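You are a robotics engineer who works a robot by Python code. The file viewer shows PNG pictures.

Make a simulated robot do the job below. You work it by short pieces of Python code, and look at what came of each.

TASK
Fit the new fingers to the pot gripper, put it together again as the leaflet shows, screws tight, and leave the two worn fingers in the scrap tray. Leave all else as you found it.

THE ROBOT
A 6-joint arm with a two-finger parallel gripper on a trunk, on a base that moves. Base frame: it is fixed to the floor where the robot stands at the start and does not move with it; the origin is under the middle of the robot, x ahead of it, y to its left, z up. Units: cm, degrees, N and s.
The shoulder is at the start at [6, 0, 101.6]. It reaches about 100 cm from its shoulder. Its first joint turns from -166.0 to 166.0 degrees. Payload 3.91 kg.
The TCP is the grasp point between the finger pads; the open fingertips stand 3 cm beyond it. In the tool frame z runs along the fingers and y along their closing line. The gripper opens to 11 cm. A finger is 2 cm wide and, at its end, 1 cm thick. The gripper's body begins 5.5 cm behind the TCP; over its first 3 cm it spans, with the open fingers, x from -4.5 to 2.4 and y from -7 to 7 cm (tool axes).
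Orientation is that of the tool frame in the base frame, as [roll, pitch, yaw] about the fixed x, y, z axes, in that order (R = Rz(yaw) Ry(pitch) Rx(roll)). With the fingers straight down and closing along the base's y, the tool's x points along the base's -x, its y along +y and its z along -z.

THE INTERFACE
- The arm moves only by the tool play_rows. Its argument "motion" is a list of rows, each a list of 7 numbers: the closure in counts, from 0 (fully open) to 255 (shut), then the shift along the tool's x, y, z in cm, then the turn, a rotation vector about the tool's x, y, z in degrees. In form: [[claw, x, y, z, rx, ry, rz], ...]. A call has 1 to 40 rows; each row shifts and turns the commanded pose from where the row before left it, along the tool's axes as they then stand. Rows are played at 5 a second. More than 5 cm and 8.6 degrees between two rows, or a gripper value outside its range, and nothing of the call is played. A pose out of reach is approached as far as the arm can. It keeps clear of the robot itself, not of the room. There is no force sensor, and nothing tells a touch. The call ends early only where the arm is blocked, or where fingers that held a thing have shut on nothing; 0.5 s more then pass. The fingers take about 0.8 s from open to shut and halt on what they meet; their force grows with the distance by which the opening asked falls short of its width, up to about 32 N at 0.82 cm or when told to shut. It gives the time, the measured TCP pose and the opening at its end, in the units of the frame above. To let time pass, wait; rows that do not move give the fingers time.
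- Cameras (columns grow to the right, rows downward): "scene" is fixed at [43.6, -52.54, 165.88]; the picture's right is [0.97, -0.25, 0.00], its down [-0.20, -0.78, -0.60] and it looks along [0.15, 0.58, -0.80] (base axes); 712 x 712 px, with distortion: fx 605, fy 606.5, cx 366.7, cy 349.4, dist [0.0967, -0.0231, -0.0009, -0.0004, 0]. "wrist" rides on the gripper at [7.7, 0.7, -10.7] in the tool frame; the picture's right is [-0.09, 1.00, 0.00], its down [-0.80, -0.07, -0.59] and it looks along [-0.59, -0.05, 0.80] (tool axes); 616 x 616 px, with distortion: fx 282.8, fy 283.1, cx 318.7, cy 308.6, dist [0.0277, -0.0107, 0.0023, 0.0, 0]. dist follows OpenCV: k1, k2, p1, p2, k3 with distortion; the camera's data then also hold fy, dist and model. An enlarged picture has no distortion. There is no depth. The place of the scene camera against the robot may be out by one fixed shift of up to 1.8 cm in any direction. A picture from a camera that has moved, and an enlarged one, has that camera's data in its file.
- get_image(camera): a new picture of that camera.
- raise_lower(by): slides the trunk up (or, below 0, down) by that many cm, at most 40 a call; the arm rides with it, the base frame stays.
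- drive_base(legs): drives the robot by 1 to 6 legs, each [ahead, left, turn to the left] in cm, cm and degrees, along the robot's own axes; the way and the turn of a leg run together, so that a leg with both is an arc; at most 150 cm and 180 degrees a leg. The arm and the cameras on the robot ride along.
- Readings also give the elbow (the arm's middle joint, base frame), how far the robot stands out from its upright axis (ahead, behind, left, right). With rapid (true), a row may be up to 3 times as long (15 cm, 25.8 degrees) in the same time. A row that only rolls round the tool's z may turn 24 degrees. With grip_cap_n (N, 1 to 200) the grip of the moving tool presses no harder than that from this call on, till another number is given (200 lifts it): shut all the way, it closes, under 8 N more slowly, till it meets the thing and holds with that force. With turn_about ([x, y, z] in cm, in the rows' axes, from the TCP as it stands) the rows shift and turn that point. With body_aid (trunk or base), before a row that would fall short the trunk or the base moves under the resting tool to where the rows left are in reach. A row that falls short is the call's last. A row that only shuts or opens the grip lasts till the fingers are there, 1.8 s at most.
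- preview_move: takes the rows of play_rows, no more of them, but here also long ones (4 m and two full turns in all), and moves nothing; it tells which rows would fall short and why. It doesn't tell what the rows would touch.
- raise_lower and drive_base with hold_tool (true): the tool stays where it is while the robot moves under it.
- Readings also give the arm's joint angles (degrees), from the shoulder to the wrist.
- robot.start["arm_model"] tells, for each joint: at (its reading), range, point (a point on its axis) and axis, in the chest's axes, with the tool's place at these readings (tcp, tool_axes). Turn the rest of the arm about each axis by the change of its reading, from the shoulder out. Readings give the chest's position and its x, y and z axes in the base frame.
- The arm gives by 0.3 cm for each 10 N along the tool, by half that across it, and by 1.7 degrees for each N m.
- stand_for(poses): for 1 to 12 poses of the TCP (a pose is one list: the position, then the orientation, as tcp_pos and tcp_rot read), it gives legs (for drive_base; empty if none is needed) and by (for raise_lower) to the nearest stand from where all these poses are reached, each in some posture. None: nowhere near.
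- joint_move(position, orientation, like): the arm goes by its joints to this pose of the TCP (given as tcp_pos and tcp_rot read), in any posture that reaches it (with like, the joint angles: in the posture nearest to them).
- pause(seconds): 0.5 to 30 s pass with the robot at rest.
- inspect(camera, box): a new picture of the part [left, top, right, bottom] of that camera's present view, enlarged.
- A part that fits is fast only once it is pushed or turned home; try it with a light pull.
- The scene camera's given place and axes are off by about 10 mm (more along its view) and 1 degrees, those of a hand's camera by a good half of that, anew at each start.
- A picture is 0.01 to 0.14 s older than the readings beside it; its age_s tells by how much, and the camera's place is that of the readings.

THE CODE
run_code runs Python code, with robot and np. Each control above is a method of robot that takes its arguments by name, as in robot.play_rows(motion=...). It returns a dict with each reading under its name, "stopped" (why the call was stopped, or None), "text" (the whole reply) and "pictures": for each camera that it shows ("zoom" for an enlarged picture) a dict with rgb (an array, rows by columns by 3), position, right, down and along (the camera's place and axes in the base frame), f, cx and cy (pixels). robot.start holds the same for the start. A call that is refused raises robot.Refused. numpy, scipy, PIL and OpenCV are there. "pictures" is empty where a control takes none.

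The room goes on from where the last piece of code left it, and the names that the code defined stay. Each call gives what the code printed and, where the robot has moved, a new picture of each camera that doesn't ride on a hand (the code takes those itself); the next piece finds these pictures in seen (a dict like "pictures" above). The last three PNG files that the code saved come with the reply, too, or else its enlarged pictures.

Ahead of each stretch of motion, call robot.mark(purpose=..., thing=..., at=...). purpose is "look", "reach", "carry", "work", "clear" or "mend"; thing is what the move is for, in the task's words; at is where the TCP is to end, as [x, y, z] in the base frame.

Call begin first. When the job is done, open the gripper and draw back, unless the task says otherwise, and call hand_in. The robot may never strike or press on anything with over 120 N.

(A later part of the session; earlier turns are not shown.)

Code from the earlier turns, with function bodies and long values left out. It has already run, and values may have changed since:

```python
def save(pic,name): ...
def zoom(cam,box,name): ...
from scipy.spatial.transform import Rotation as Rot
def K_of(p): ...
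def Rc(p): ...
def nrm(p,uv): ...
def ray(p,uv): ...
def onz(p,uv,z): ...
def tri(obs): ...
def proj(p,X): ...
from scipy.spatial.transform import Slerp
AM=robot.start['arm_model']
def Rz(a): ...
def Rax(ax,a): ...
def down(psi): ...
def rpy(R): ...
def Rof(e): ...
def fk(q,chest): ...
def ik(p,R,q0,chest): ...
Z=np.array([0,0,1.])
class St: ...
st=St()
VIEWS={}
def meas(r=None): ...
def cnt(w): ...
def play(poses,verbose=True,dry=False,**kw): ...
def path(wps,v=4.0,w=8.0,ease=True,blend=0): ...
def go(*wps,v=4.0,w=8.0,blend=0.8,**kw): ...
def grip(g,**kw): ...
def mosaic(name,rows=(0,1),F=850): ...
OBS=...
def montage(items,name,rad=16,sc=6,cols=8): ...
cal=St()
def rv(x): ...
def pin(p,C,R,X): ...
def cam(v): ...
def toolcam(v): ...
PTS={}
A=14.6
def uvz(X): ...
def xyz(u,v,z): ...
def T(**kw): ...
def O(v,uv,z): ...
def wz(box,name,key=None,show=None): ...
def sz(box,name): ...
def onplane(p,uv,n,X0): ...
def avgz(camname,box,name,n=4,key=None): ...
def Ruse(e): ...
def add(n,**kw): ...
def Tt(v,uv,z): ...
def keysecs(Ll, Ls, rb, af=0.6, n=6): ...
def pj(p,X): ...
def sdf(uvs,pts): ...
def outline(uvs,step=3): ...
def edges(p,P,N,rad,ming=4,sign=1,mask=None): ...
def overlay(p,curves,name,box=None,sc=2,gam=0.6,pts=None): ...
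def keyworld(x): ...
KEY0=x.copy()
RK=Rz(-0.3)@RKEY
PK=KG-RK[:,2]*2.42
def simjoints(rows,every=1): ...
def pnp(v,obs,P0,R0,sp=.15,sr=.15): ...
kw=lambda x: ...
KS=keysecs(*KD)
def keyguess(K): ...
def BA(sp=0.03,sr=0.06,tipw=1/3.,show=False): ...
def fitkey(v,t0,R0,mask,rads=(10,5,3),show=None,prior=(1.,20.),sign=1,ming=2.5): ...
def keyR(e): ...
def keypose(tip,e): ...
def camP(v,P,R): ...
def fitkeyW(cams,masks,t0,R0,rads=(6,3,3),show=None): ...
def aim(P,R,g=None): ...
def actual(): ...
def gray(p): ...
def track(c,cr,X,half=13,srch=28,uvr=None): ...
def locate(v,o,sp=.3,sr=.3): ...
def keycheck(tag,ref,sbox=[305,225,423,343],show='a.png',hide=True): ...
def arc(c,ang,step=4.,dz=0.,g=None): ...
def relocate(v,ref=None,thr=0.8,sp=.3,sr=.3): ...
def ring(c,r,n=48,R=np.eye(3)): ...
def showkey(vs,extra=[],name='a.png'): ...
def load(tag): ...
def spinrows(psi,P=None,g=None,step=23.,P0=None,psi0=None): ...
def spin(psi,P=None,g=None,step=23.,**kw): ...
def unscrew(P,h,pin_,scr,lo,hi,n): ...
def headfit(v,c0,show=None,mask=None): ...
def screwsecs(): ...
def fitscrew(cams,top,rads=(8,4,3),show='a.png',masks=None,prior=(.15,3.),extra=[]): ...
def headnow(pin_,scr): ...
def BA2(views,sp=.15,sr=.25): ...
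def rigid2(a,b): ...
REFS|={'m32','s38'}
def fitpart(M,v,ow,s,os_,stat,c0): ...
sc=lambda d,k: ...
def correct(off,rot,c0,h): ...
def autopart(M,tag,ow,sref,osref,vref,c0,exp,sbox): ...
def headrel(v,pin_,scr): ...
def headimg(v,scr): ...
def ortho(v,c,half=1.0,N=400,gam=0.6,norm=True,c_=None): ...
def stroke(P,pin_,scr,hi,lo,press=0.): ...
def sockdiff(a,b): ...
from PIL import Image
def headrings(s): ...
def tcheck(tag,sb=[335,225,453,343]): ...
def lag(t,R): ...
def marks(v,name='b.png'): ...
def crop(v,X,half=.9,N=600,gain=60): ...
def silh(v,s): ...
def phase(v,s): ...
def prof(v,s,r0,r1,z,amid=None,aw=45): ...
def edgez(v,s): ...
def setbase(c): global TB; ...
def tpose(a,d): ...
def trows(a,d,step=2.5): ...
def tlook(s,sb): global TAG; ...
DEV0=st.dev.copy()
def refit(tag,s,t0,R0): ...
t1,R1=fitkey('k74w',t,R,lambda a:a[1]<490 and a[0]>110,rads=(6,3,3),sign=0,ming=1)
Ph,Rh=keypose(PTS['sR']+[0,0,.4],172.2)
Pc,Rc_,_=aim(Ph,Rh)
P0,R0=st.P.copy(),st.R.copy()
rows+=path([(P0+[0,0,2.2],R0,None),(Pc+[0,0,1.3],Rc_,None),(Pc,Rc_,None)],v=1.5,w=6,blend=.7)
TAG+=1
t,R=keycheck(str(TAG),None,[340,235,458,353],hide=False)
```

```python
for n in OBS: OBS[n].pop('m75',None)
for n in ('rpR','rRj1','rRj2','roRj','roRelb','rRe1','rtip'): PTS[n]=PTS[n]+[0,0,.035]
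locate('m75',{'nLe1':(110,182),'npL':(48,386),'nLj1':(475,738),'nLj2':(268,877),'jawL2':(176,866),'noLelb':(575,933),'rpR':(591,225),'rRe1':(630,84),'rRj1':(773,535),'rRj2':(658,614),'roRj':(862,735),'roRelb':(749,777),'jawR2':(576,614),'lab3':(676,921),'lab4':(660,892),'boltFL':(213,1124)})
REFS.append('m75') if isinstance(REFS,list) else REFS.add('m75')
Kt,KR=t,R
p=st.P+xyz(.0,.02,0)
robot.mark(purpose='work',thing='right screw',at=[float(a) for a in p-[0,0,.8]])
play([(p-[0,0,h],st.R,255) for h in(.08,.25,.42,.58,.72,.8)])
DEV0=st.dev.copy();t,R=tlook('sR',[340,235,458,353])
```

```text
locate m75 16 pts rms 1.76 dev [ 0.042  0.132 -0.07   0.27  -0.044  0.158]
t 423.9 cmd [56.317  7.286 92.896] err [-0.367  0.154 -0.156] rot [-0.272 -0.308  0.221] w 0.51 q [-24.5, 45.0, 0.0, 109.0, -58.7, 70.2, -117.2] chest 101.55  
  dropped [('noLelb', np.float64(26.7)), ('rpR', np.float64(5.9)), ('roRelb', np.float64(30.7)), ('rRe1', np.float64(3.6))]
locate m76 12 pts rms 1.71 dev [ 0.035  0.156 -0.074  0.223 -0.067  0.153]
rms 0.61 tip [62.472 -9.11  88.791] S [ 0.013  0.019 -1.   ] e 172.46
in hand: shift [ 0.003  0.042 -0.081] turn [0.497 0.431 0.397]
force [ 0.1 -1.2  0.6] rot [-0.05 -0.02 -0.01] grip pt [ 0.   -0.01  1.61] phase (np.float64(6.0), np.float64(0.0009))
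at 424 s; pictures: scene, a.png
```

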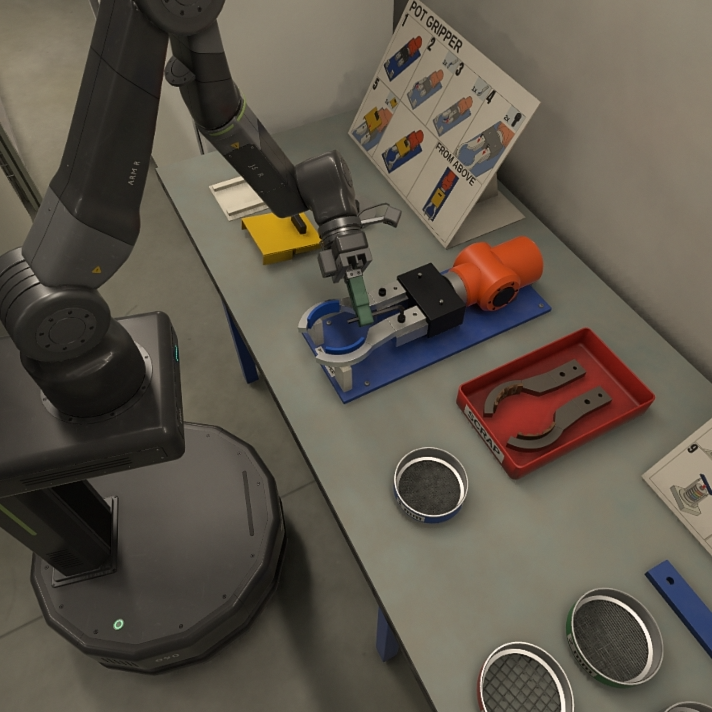

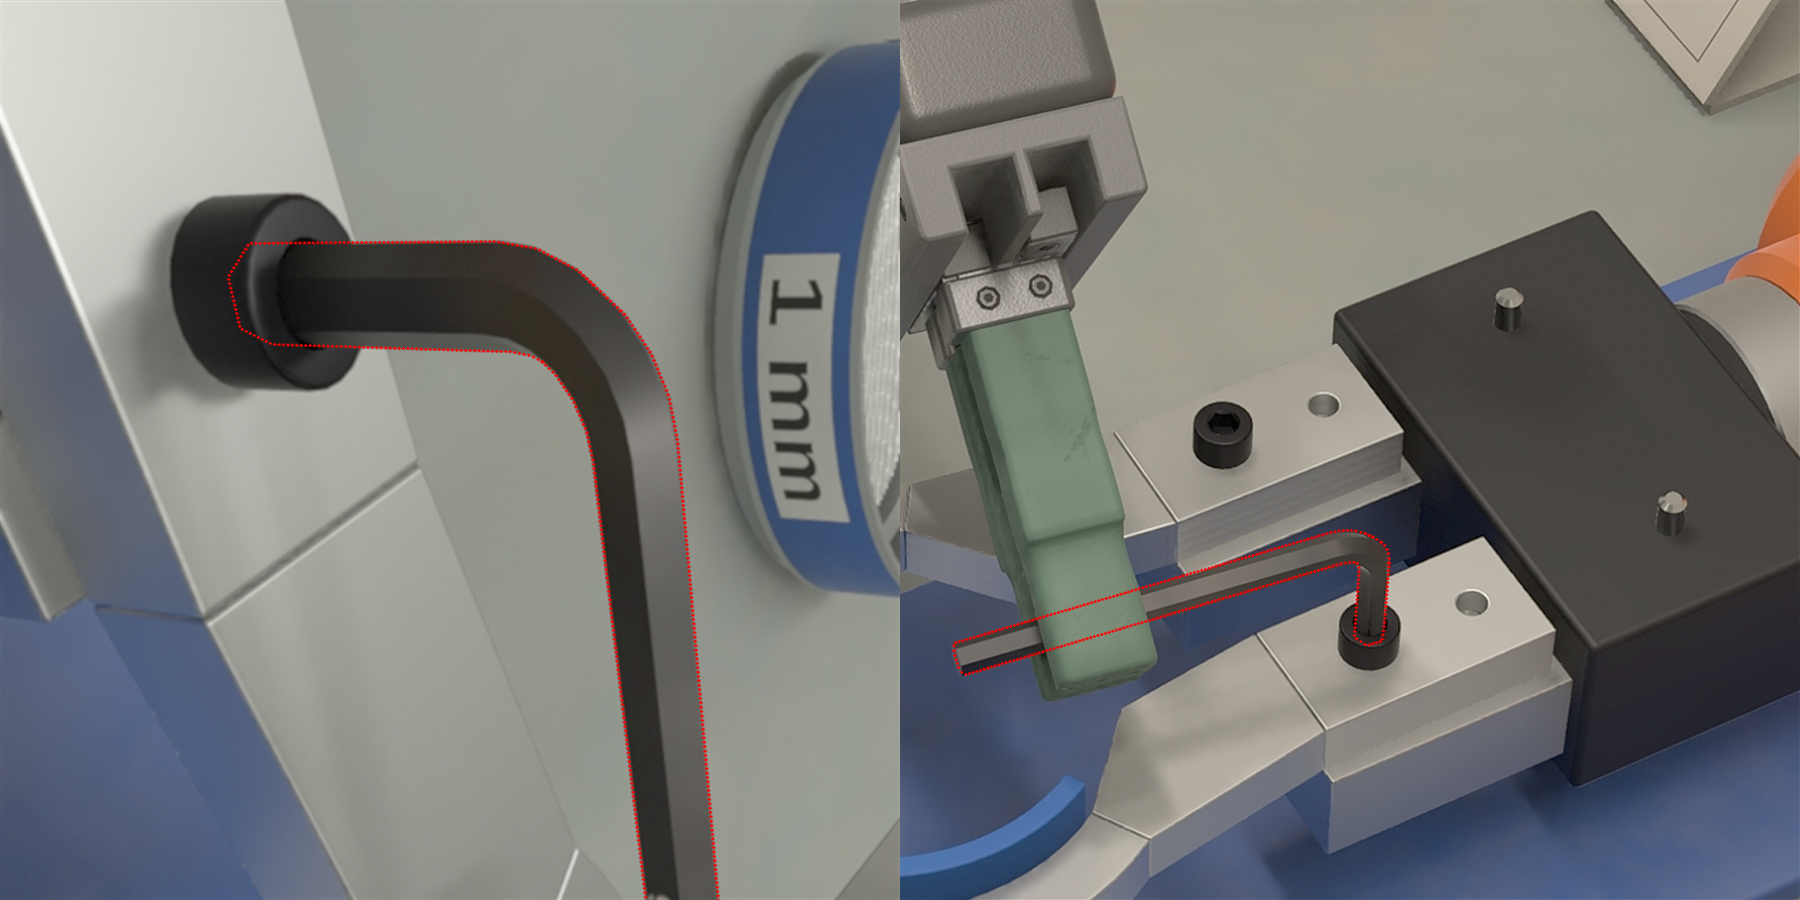

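```python
REFS.remove('m76')
CR=PTS['sR']-st.dev[:3];setbase(CR)
robot.mark(purpose='work',thing='right screw',at=[float(a) for a in tpose(-62,.38)[0]])
play(trows(-45,.15,3.),grip_cap_n=200)
T_=np.cross(st.R@KR[:,1],Z);st.dev=DEV0+np.r_[-.35*T_,0,.4,.5]
t,R=tlook('sR',[335,215,453,333]);marks('m%d'%TAG)
```

```text
t 427.3 cmd [58.705 11.747 92.896] err [-0.485 -0.107 -0.096] rot [-0.116  0.641  0.328] w 0.51 q [-20.9, 56.1, 0.0, 77.3, -24.6, 101.3, -112.7] chest 101.67  
  dropped [('lab2', np.float64(17.7)), ('nLj1', np.float64(24.3)), ('rRj2', np.float64(3.5)), ('roRelb', np.float64(6.3))]
locate m77 7 pts rms 1.48 dev [-0.138 -0.175 -0.05   0.392  1.107  0.373]
rms 0.63 tip [62.443 -9.216 88.718] S [-0.011 -0.003 -1.   ] e 129.84
in hand: shift [-0.009 -0.046 -0.266] turn [-0.75   2.419 -0.409]
force [10.  12.1 -6.4] rot [0.12 1.15 0.21] grip pt [ 0.   -0.    1.64] phase (np.float64(0.5), np.float64(0.0008))
boltFR [770. 451.]; boltFL [655. 974.]; lab1 [784. 853.]; lab2 [760. 849.]; jawR1 [747. 389.]; jawL1 [665. 764.]; jawR2 [699. 613.]; lab3 [831. 651.]; lab4 [808. 639.]; jawL2 [622. 967.]; npL [443. 867.]; nLj1 [722. 803.]; nLj2 [685. 969.]; noLj [831. 995.]; noLelb [835. 847.]; nLe1 [363. 729.]; ntip [1003.  890.]; rpR [543. 331.]; rRj1 [809. 416.]; rRj2 [768. 599.]; roRj [952. 501.]; roRelb [885. 640.]; rRe1 [470. 108.]; rtip [1048.  722.];
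at 427 s; pictures: scene, a.png, b.png
```

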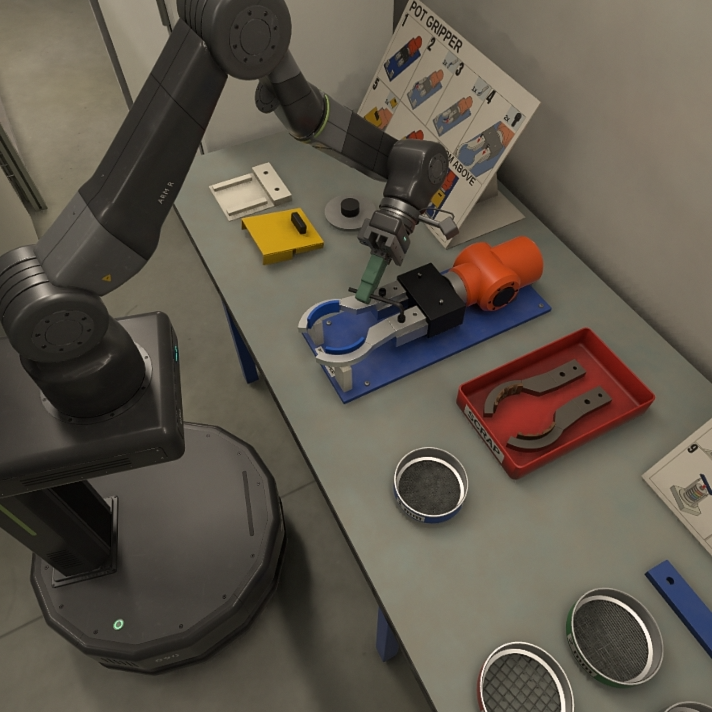

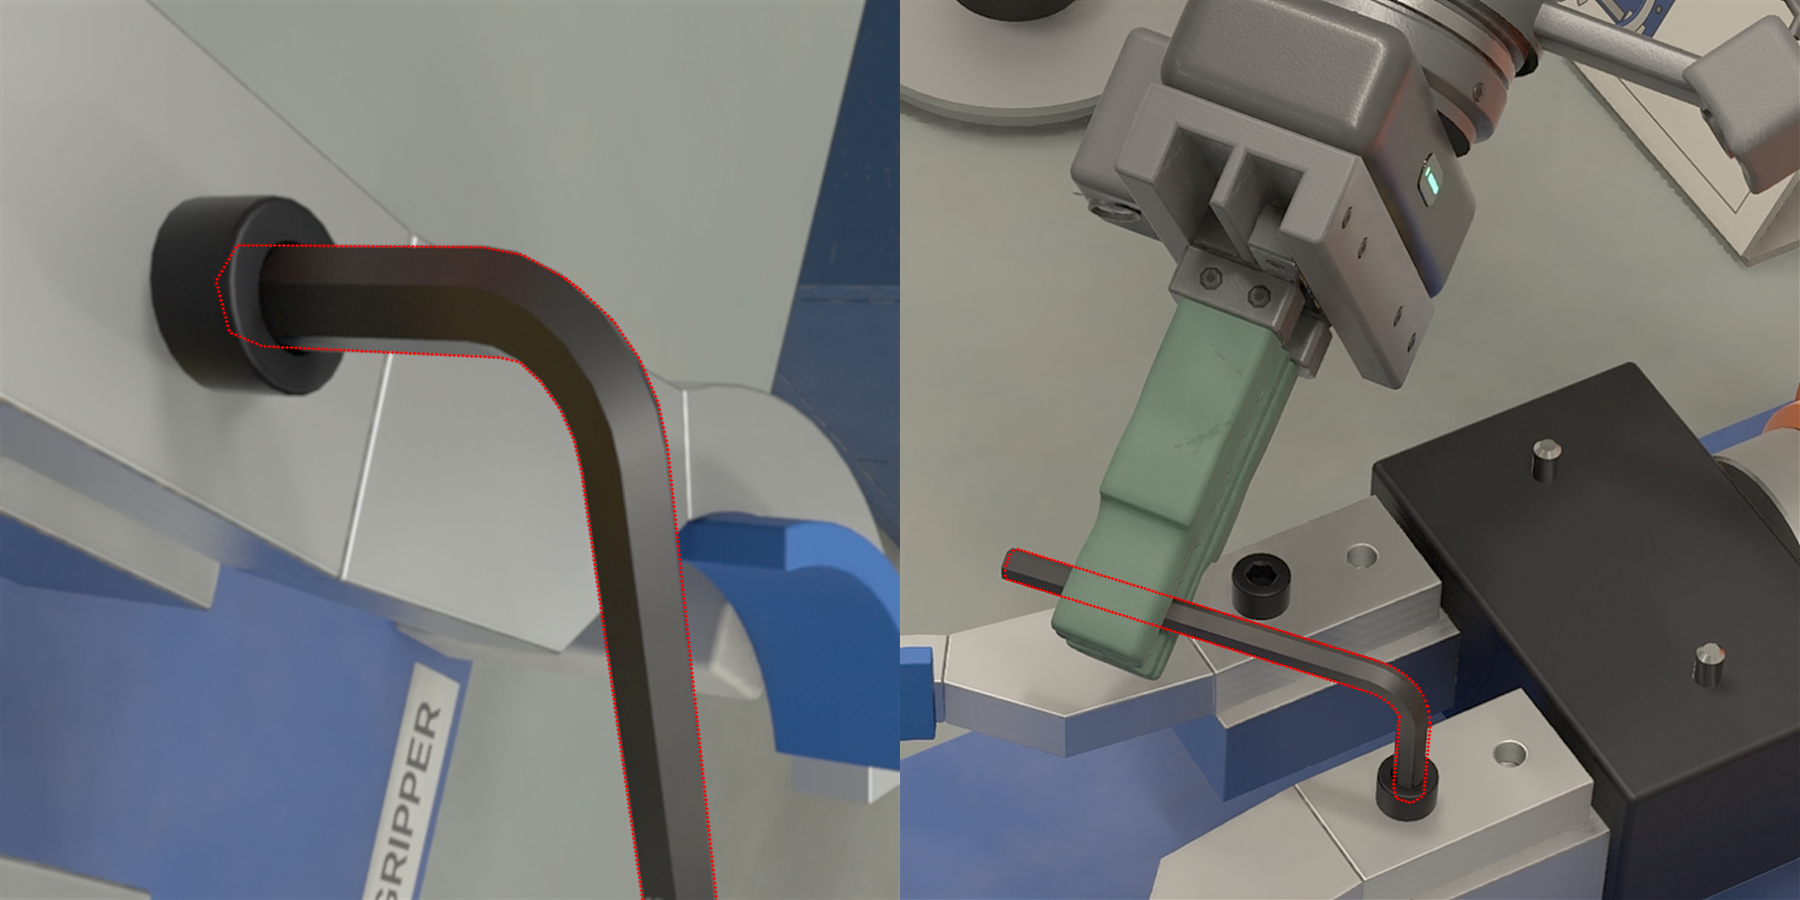

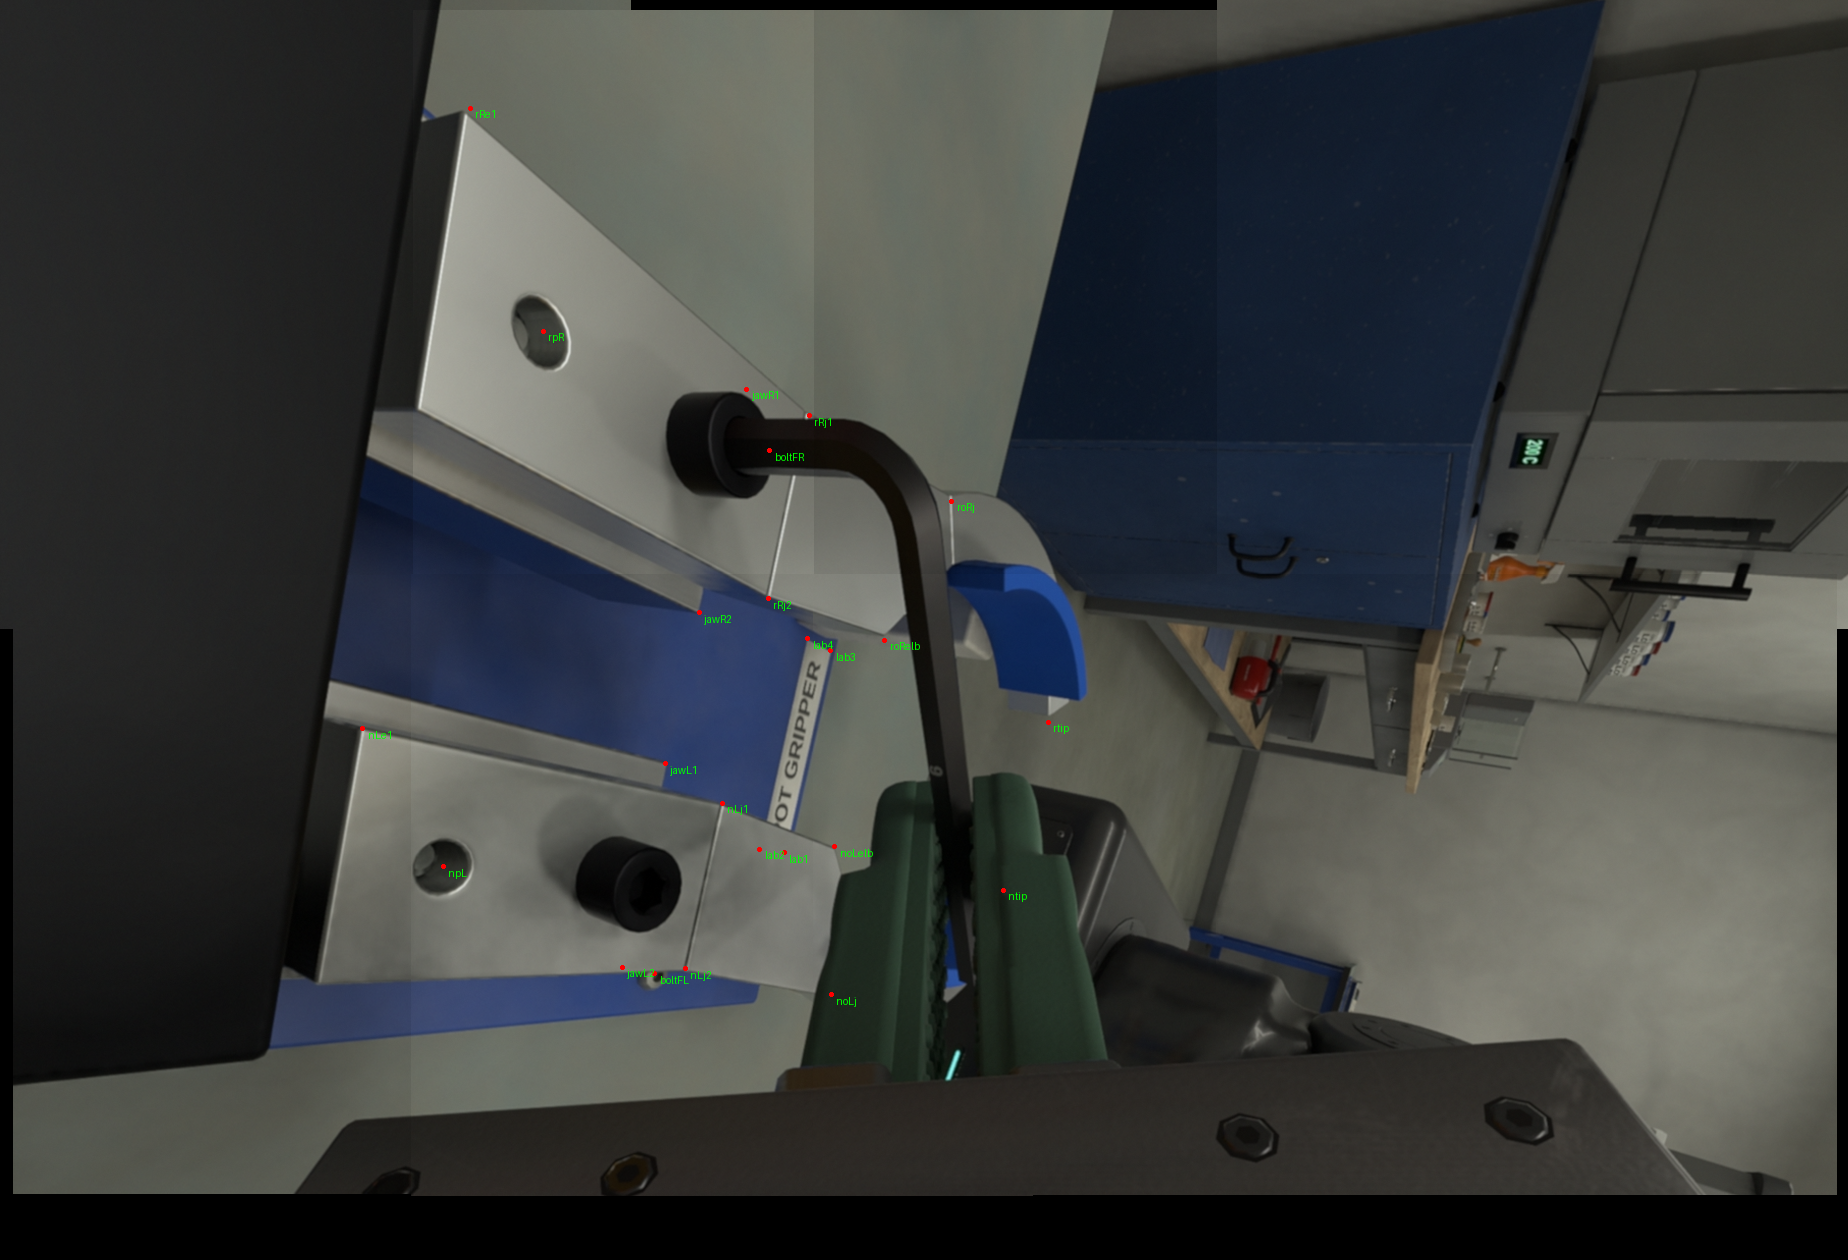

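```python
c=cam('lf2')
def hit(c,uv,z):
    d=c['along']+c['right']*(uv[0]-c['cx'])/c['f']+c['down']*(uv[1]-c['cy'])/c['f'];return c['position']+d*(z-c['position'][2])/d[2]
b1,b2=uvz(hit(c,(541/1.5,1060/1.5),80.1)),uvz(hit(c,(215/1.5,665/1.5),80.1));print(b1,b2)
dl=(b2-b1)[:2];nl=np.array([-dl[1],dl[0]])/np.linalg.norm(dl)
dd=[(np.array(w)-b1[:2])@nl for w in((76,12.4),(74,6.5),(78.5,2))];print(dd)
if dd[2]>dd[0]:
    play(trows(-62.5,.38,2.5))
    T_=np.cross(st.R@KR[:,1],Z);st.dev=DEV0+np.r_[-.7*T_,.1,1.,.3]
    t,R=tlook('sR',[335,215,453,333]);marks('m%d'%TAG)
```

```text
[82.904  7.912 80.1  ] [83.512 39.584 80.1  ]
[np.float64(6.9884757402029765), np.float64(8.874873912558078), np.float64(4.28933824665771)]
at 427 s; pictures: none, as the robot has not moved
```

```python
uv=(948/1.5,433/1.5);d=c['along']+c['right']*(uv[0]-c['cx'])/c['f']+c['down']*(uv[1]-c['cy'])/c['f']
o_=uvz(c['position']);d=uvz(d);tp_=o_+d*(7.7-o_[1])/d[1];print(tp_)
ul=b1[0]+(tp_[0]-b1[0])*(103.6-80.1)/(tp_[2]-80.1);print('leaflet u at wrist height',ul)
if ul>88:
    play(trows(-62.5,.38,2.5))
    T_=np.cross(st.R@KR[:,1],Z);st.dev=DEV0+np.r_[-.7*T_,.1,1.,.3]
    t,R=tlook('sR',[335,215,453,333]);marks('m%d'%TAG)
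```

```text
[ 97.73    7.7   106.448]
leaflet u at wrist height 96.12740815914356
t 429.2 cmd [60.602 12.846 92.896] err [-0.552  0.004 -0.006] rot [0.112 0.784 0.232] w 0.51 q [-16.9, 60.1, 0.0, 66.0, -13.6, 111.6, -105.0] chest 101.66  
  dropped [('rpR', np.float64(12.3)), ('rRe1', np.float64(9.1))]
locate m78 11 pts rms 1.55 dev [-0.498 -0.175 -0.094  0.195  0.822  0.183]
rms 0.36 tip [62.439 -9.149 88.731] S [-0.003 -0.003 -1.   ] e 112.64
in hand: shift [-0.002 -0.075 -0.315] turn [-0.186  2.799 -0.764]
force [25.3  6.2 -7.8] rot [-0.08  0.87  0.02] grip pt [0.   0.   1.64] phase (np.float64(3.1), np.float64(0.0008))
boltFR [745. 317.]; boltFL [745. 878.]; lab1 [838. 734.]; lab2 [815. 738.]; cpL [ 195. 1087.]; jawR1 [721. 332.]; jawL1 [724. 735.]; jawR2 [724. 583.]; lab3 [846. 516.]; lab4 [822. 512.]; jawL2 [726. 920.]; npL [574. 909.]; nLj1 [784. 770.]; nLj2 [782. 919.]; noLj [910. 896.]; noLelb [891. 768.]; nLe1 [485. 826.]; ntip [1056.  745.]; rpR [533. 403.]; rRj1 [791. 358.]; rRj2 [788. 565.]; roRj [950. 378.]; roRelb [905. 555.]; rRe1 [412. 207.]; rtip [1081.  564.];
at 429 s; pictures: scene, a.png, b.png
```

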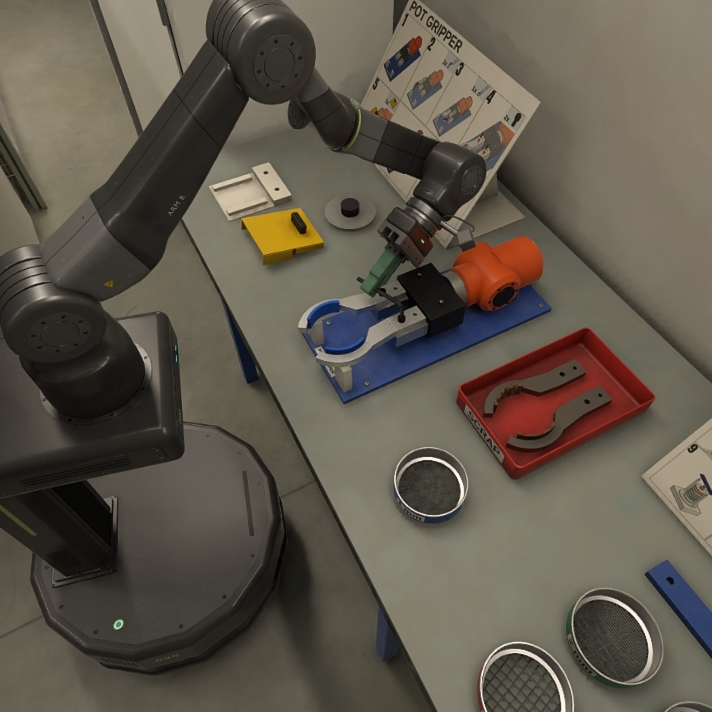

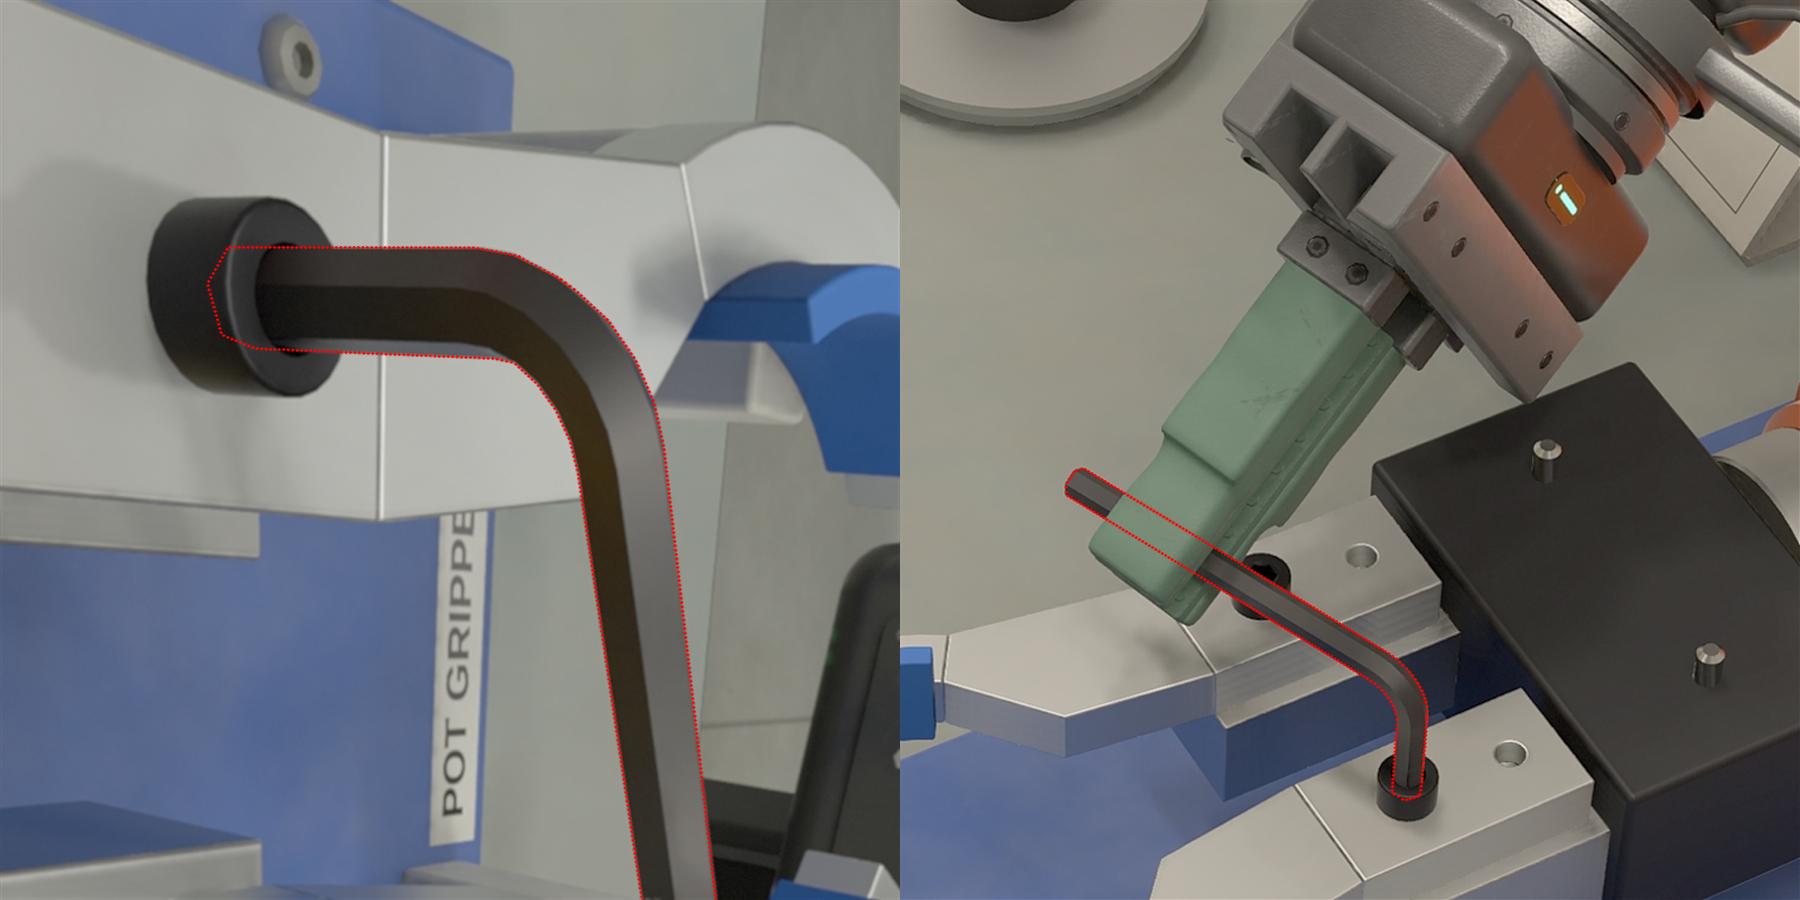

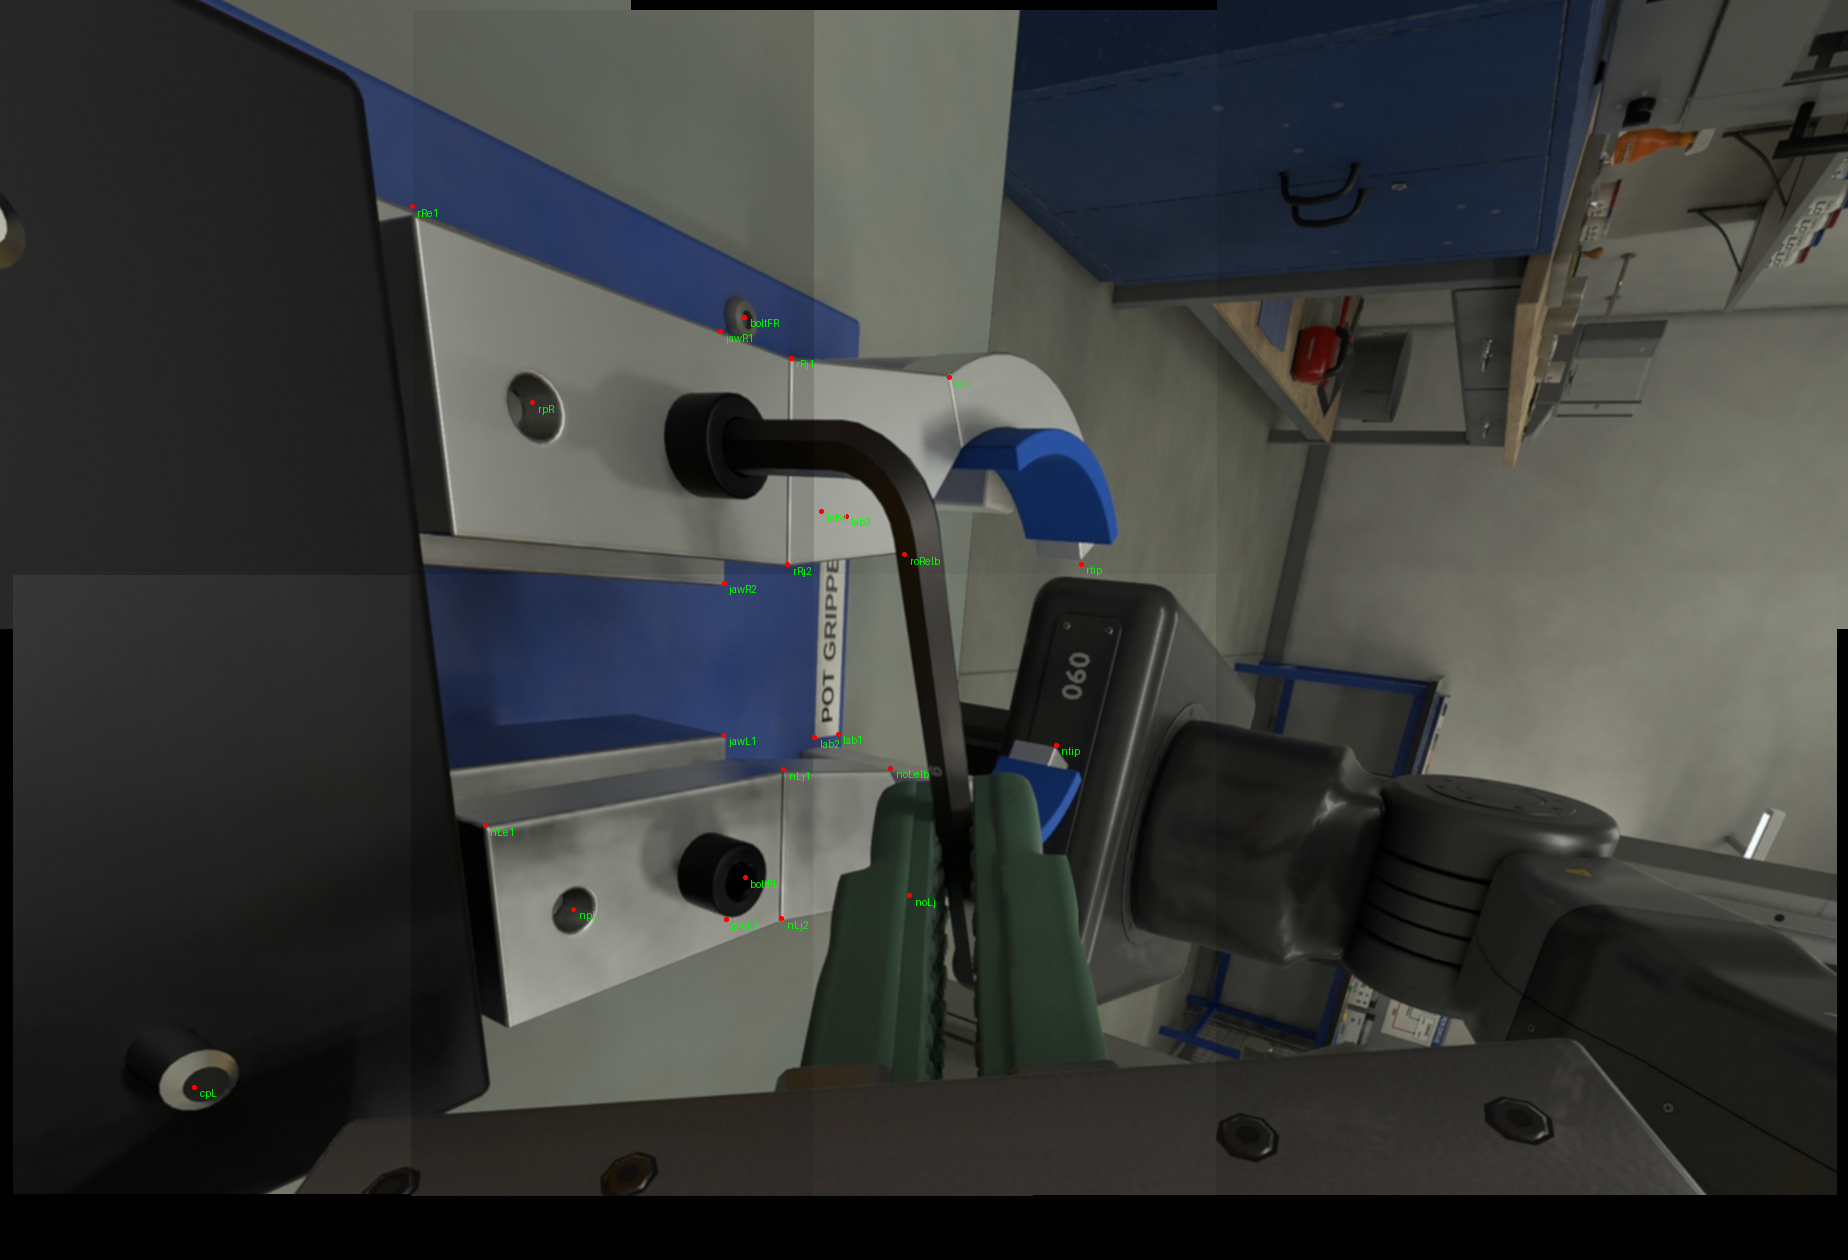

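```python
robot.mark(purpose='clear',thing='right screw',at=[float(a) for a in tpose(-55,.0)[0]])
play(trows(-55,.0));st.dev=DEV0.copy();t,R=tlook('sR',[335,215,453,333])
avgz('wrist',[215,90,425,300],'k79w',3,key='m79')
t1,R1=fitkey('k79w',t,R,lambda a:a[1]<490 and a[0]>110,rads=(6,3,3),sign=0,ming=1);print(t1,t)
print(KEY0,uvz(PK),uvz(RK[:,2]),uvz(RK[:,0]))
for n in ['hb1','hb2','hb3','hb4','rib1','rib2','hole1','hole2']: print(n,uvz(PTS[n]))
avgz('scene',[180,135,298,253],'s79r',3)
print(VIEWS['zk']['rgb'].shape)
Image.fromarray(np.hstack([overlay(VIEWS[k],[],None,sc=900.5/VIEWS[k]['rgb'].shape[0]) for k in('zk','s79r')])).save('b.png')
```

```text
t 430.1 cmd [59.532 12.265 92.896] err [-0.212  0.145 -0.206] rot [-0.203 -0.041 -0.183] w 0.5 q [-18.8, 58.2, 0.0, 70.9, -18.2, 106.9, -107.8] chest 101.73  
  dropped [('nLj1', np.float64(15.7)), ('rpR', np.float64(11.8)), ('rRe1', np.float64(7.3))]
locate m79 8 pts rms 1.47 dev [-0.041  0.211 -0.216 -0.328  0.034 -0.365]
rms 0.41 tip [62.455 -9.151 88.729] S [ 0.01  -0.019 -1.   ] e 117.98
in hand: shift [ 0.014  0.039 -0.191] turn [-0.236  1.558  0.32 ]
force [ 1.8 -7.6  8.2] rot [-0.6   0.08 -0.52] grip pt [ 0.   -0.    1.62] phase (np.float64(2.8), np.float64(0.0009))
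k79w rms 0.29 294 grip pt [ 0.    -0.006  1.614] lever 6.333 L [-0.998 -0.01   0.061] S [ 0.04  -0.855  0.517] tip [ 6.451 -2.716  2.903]
[6.321 0.057 1.227] [6.321 0.058 1.216]
[51.106 36.957 81.398 -0.305  9.124  3.244  0.956  0.588] [49.928 43.006 83.496] [ 0.5   -0.003 -0.866] [-0.005 -1.    -0.   ]
hb1 [62.004 35.102 81.507]
hb2 [58.026 35.098 81.537]
hb3 [58.009 47.017 81.577]
hb4 [61.961 46.985 81.575]
rib1 [48.608 36.257 80.945]
rib2 [56.879 37.556 81.148]
hole1 [59.991 44.052 81.564]
hole2 [59.996 38.07  81.556]
(712, 712, 3)
at 430 s; pictures: scene, a.png, b.png
```

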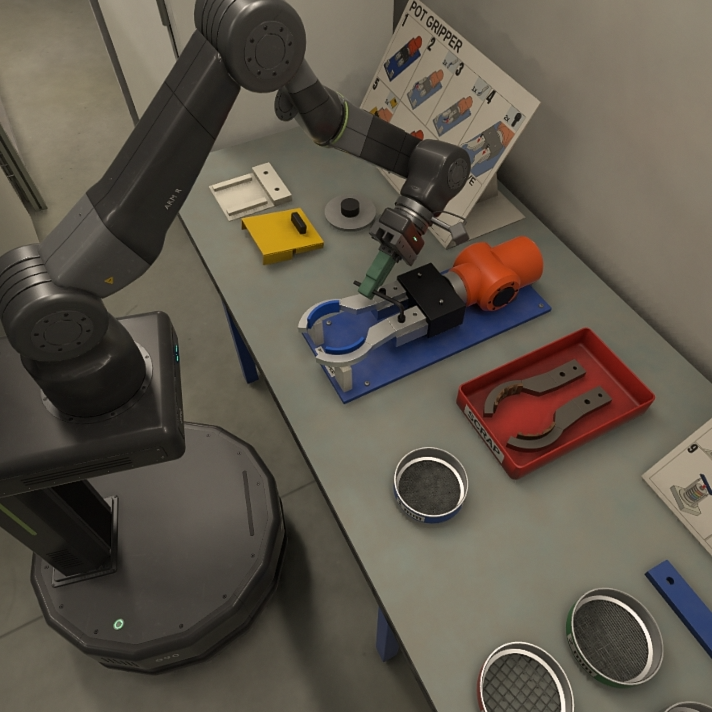

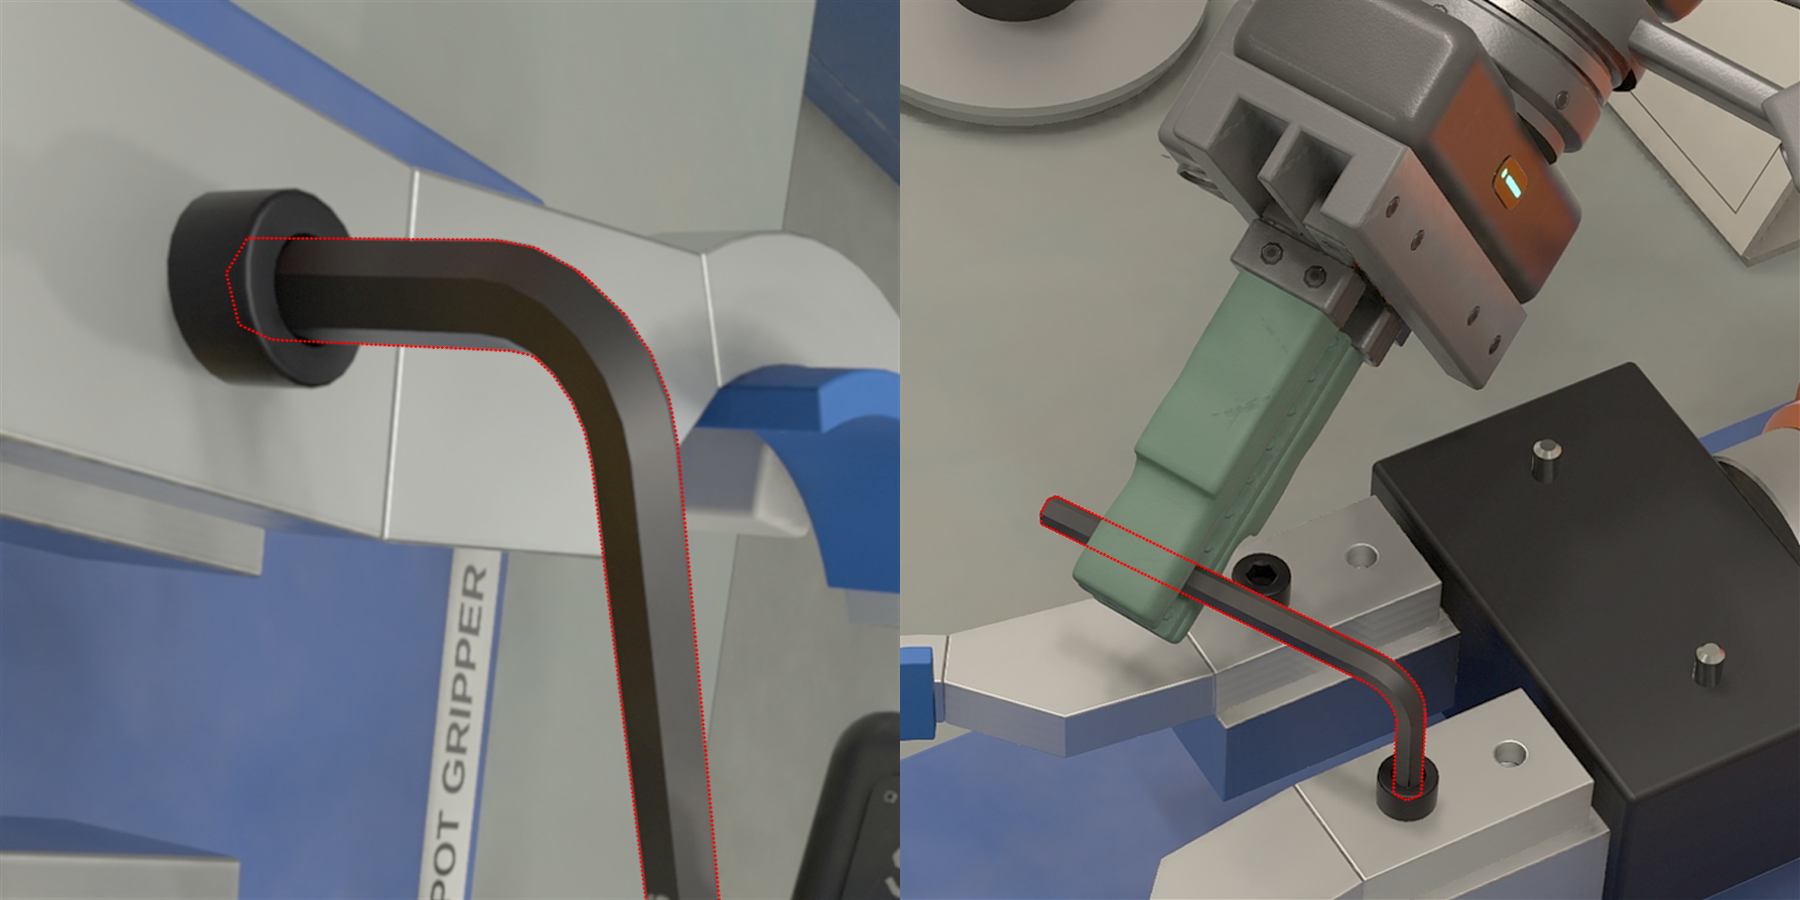

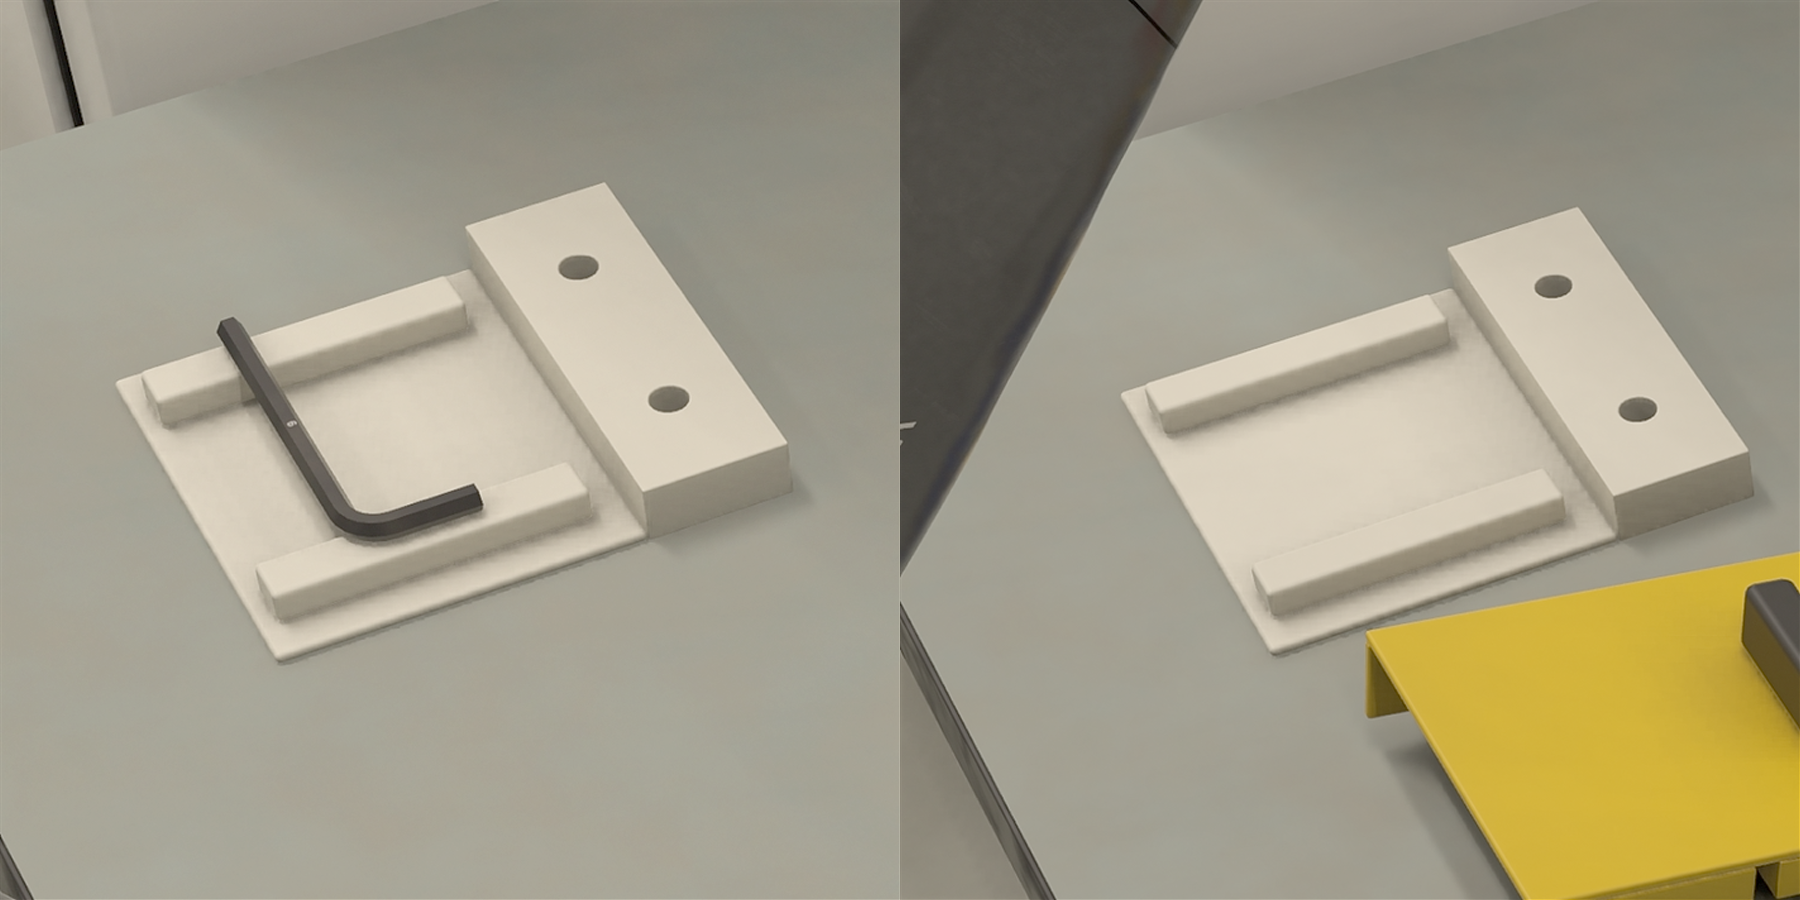

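```python
Kt,KR=(t+t1)/2,R1
def restpose(h=0.,pitch=7.5,yaw=3.):
    Rk=Rz(A+yaw)@Rot.from_euler('x',pitch,degrees=True).as_matrix();R=Rk@KR.T;return xyz(51.15,36.88,81.47+h)-R@Kt,R
Pr,Rr=restpose();print(uvz(Pr),uvz(Rr[:,2]))
F=np.array([[x,y,2.94] for x in(-1,1) for y in(.28,1.28,-.28)])@Rr.T+Pr;print(np.array([uvz(f) for f in F]))
Pr2=Pr+[0,0,2.]
sl=Slerp([0,1],Rot.from_matrix([st.R,Rr]))
wps=[(st.P+[0,0,3.],st.R,None),(xyz(57,10,96),sl(.3).as_matrix(),None),(xyz(51,37,91),sl(.95).as_matrix(),None),(Pr2+[0,0,2],Rr,None),(Pr2,Rr,None)]
rows=path(wps,v=3,w=6.5,blend=.8);simjoints(rows,2)
for p_,R_,g in rows[::2]:
    M=KS.reshape(-1,3)@(R_@KR).T+p_+R_@Kt
    B=np.array([[x,y,z] for x in(-4.5,2.4) for y in(-5,5) for z in(-5.5,-8.5)])@R_.T+p_
    print(uvz(M[M[:,2].argmin()]).round(1),uvz(B[B[:,2].argmin()]).round(1),uvz(p_+R_@cal.t).round(1))
play(rows,dry=True)
```

```text
[50.001 42.83  83.643] [ 0.507  0.199 -0.839]
[[51.161 44.399 81.21 ]
 [50.304 44.411 80.695]
 [51.641 44.391 81.498]
 [51.344 42.439 80.856]
 [50.487 42.452 80.341]
 [51.824 42.431 81.144]]
0 [60.7 -3.1 94.1] [ -18.   57.    0.   70.  -19.  108. -109.] 0.0 wrist [ 76.6   4.1 104.8]
2 [59.8  0.2 95.9] [ -21.   52.    0.   73.  -13.  105. -105.] 0.0 wrist [ 74.5   6.5 108.7]
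4 [58.2  5.9 96. ] [-26.  45.   0.  79.  -6.  95. -98.] 0.0 wrist [ 70.5  10.4 111.7]
6 [56.7 11.6 95.7] [-31.  39.   0.  86.   0.  83. -91.] 0.0 wrist [ 65.9  14.3 113.8]
8 [55.4 17.2 94.7] [-37.  34.   0.  92.   4.  69. -84.] 0.0 wrist [ 60.9  18.1 114.4]
10 [54.1 22.9 93.6] [-45.  31.   0.  99.   5.  53. -74.] 0.0 wrist [ 55.5  22.1 114.1]
12 [52.9 28.5 92.6] [-54.  29.   0. 106.  -0.  35. -58.] 0.0 wrist [ 50.1  26.3 112.8]
14 [51.6 34.1 91.5] [-63.  31.   0. 114. -32.  16. -17.] 0.0 wrist [ 44.7  30.8 110.5]
16 [50.6 39.5 89.6] [ -62.   37.    0.  118. -102.   13.   54.] 0.0 wrist [ 41.   35.6 107.2]
18 [50.  42.8 86.6] [ -65.   43.    0.  115. -116.   17.   70.] 0.0 wrist [ 39.6  38.8 103.8]
19 [50.  42.8 85.6] [ -64.   44.    0.  115. -120.   17.   74.] 0.0 wrist [ 39.6  38.8 102.8]
[62.3 -9.  90.1] [68.3 -2.1 92.6] [ 72.1  -6.4 100.2]
[61.5 -5.8 91.9] [67.5  1.  95.4] [ 70.3  -3.7 103.1]
[60.3  0.  91.9] [65.9  6.2 97. ] [ 66.9   0.9 104.7]
[59.3  5.8 91.6] [64.1 11.3 98.2] [ 63.2   5.4 105.5]
[58.5 11.6 90.8] [62.1 16.3 98.6] [ 59.5  10.  105.1]
[57.7 17.3 90. ] [59.9 21.3 98.7] [ 55.7  14.7 104.1]
[56.8 22.6 89.3] [47.6 24.8 97. ] [ 51.9  19.6 102.5]
[55.9 28.3 88.7] [45.4 30.6 94.5] [ 48.2  24.7 100.3]
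[54.9 33.6 87. ] [43.8 36.  91.5] [45.6 29.8 97.3]
[52.1 36.8 84.1] [43.1 39.4 88.2] [44.6 33.1 94. ]
every row is in reach
at 430 s; pictures: scene
```

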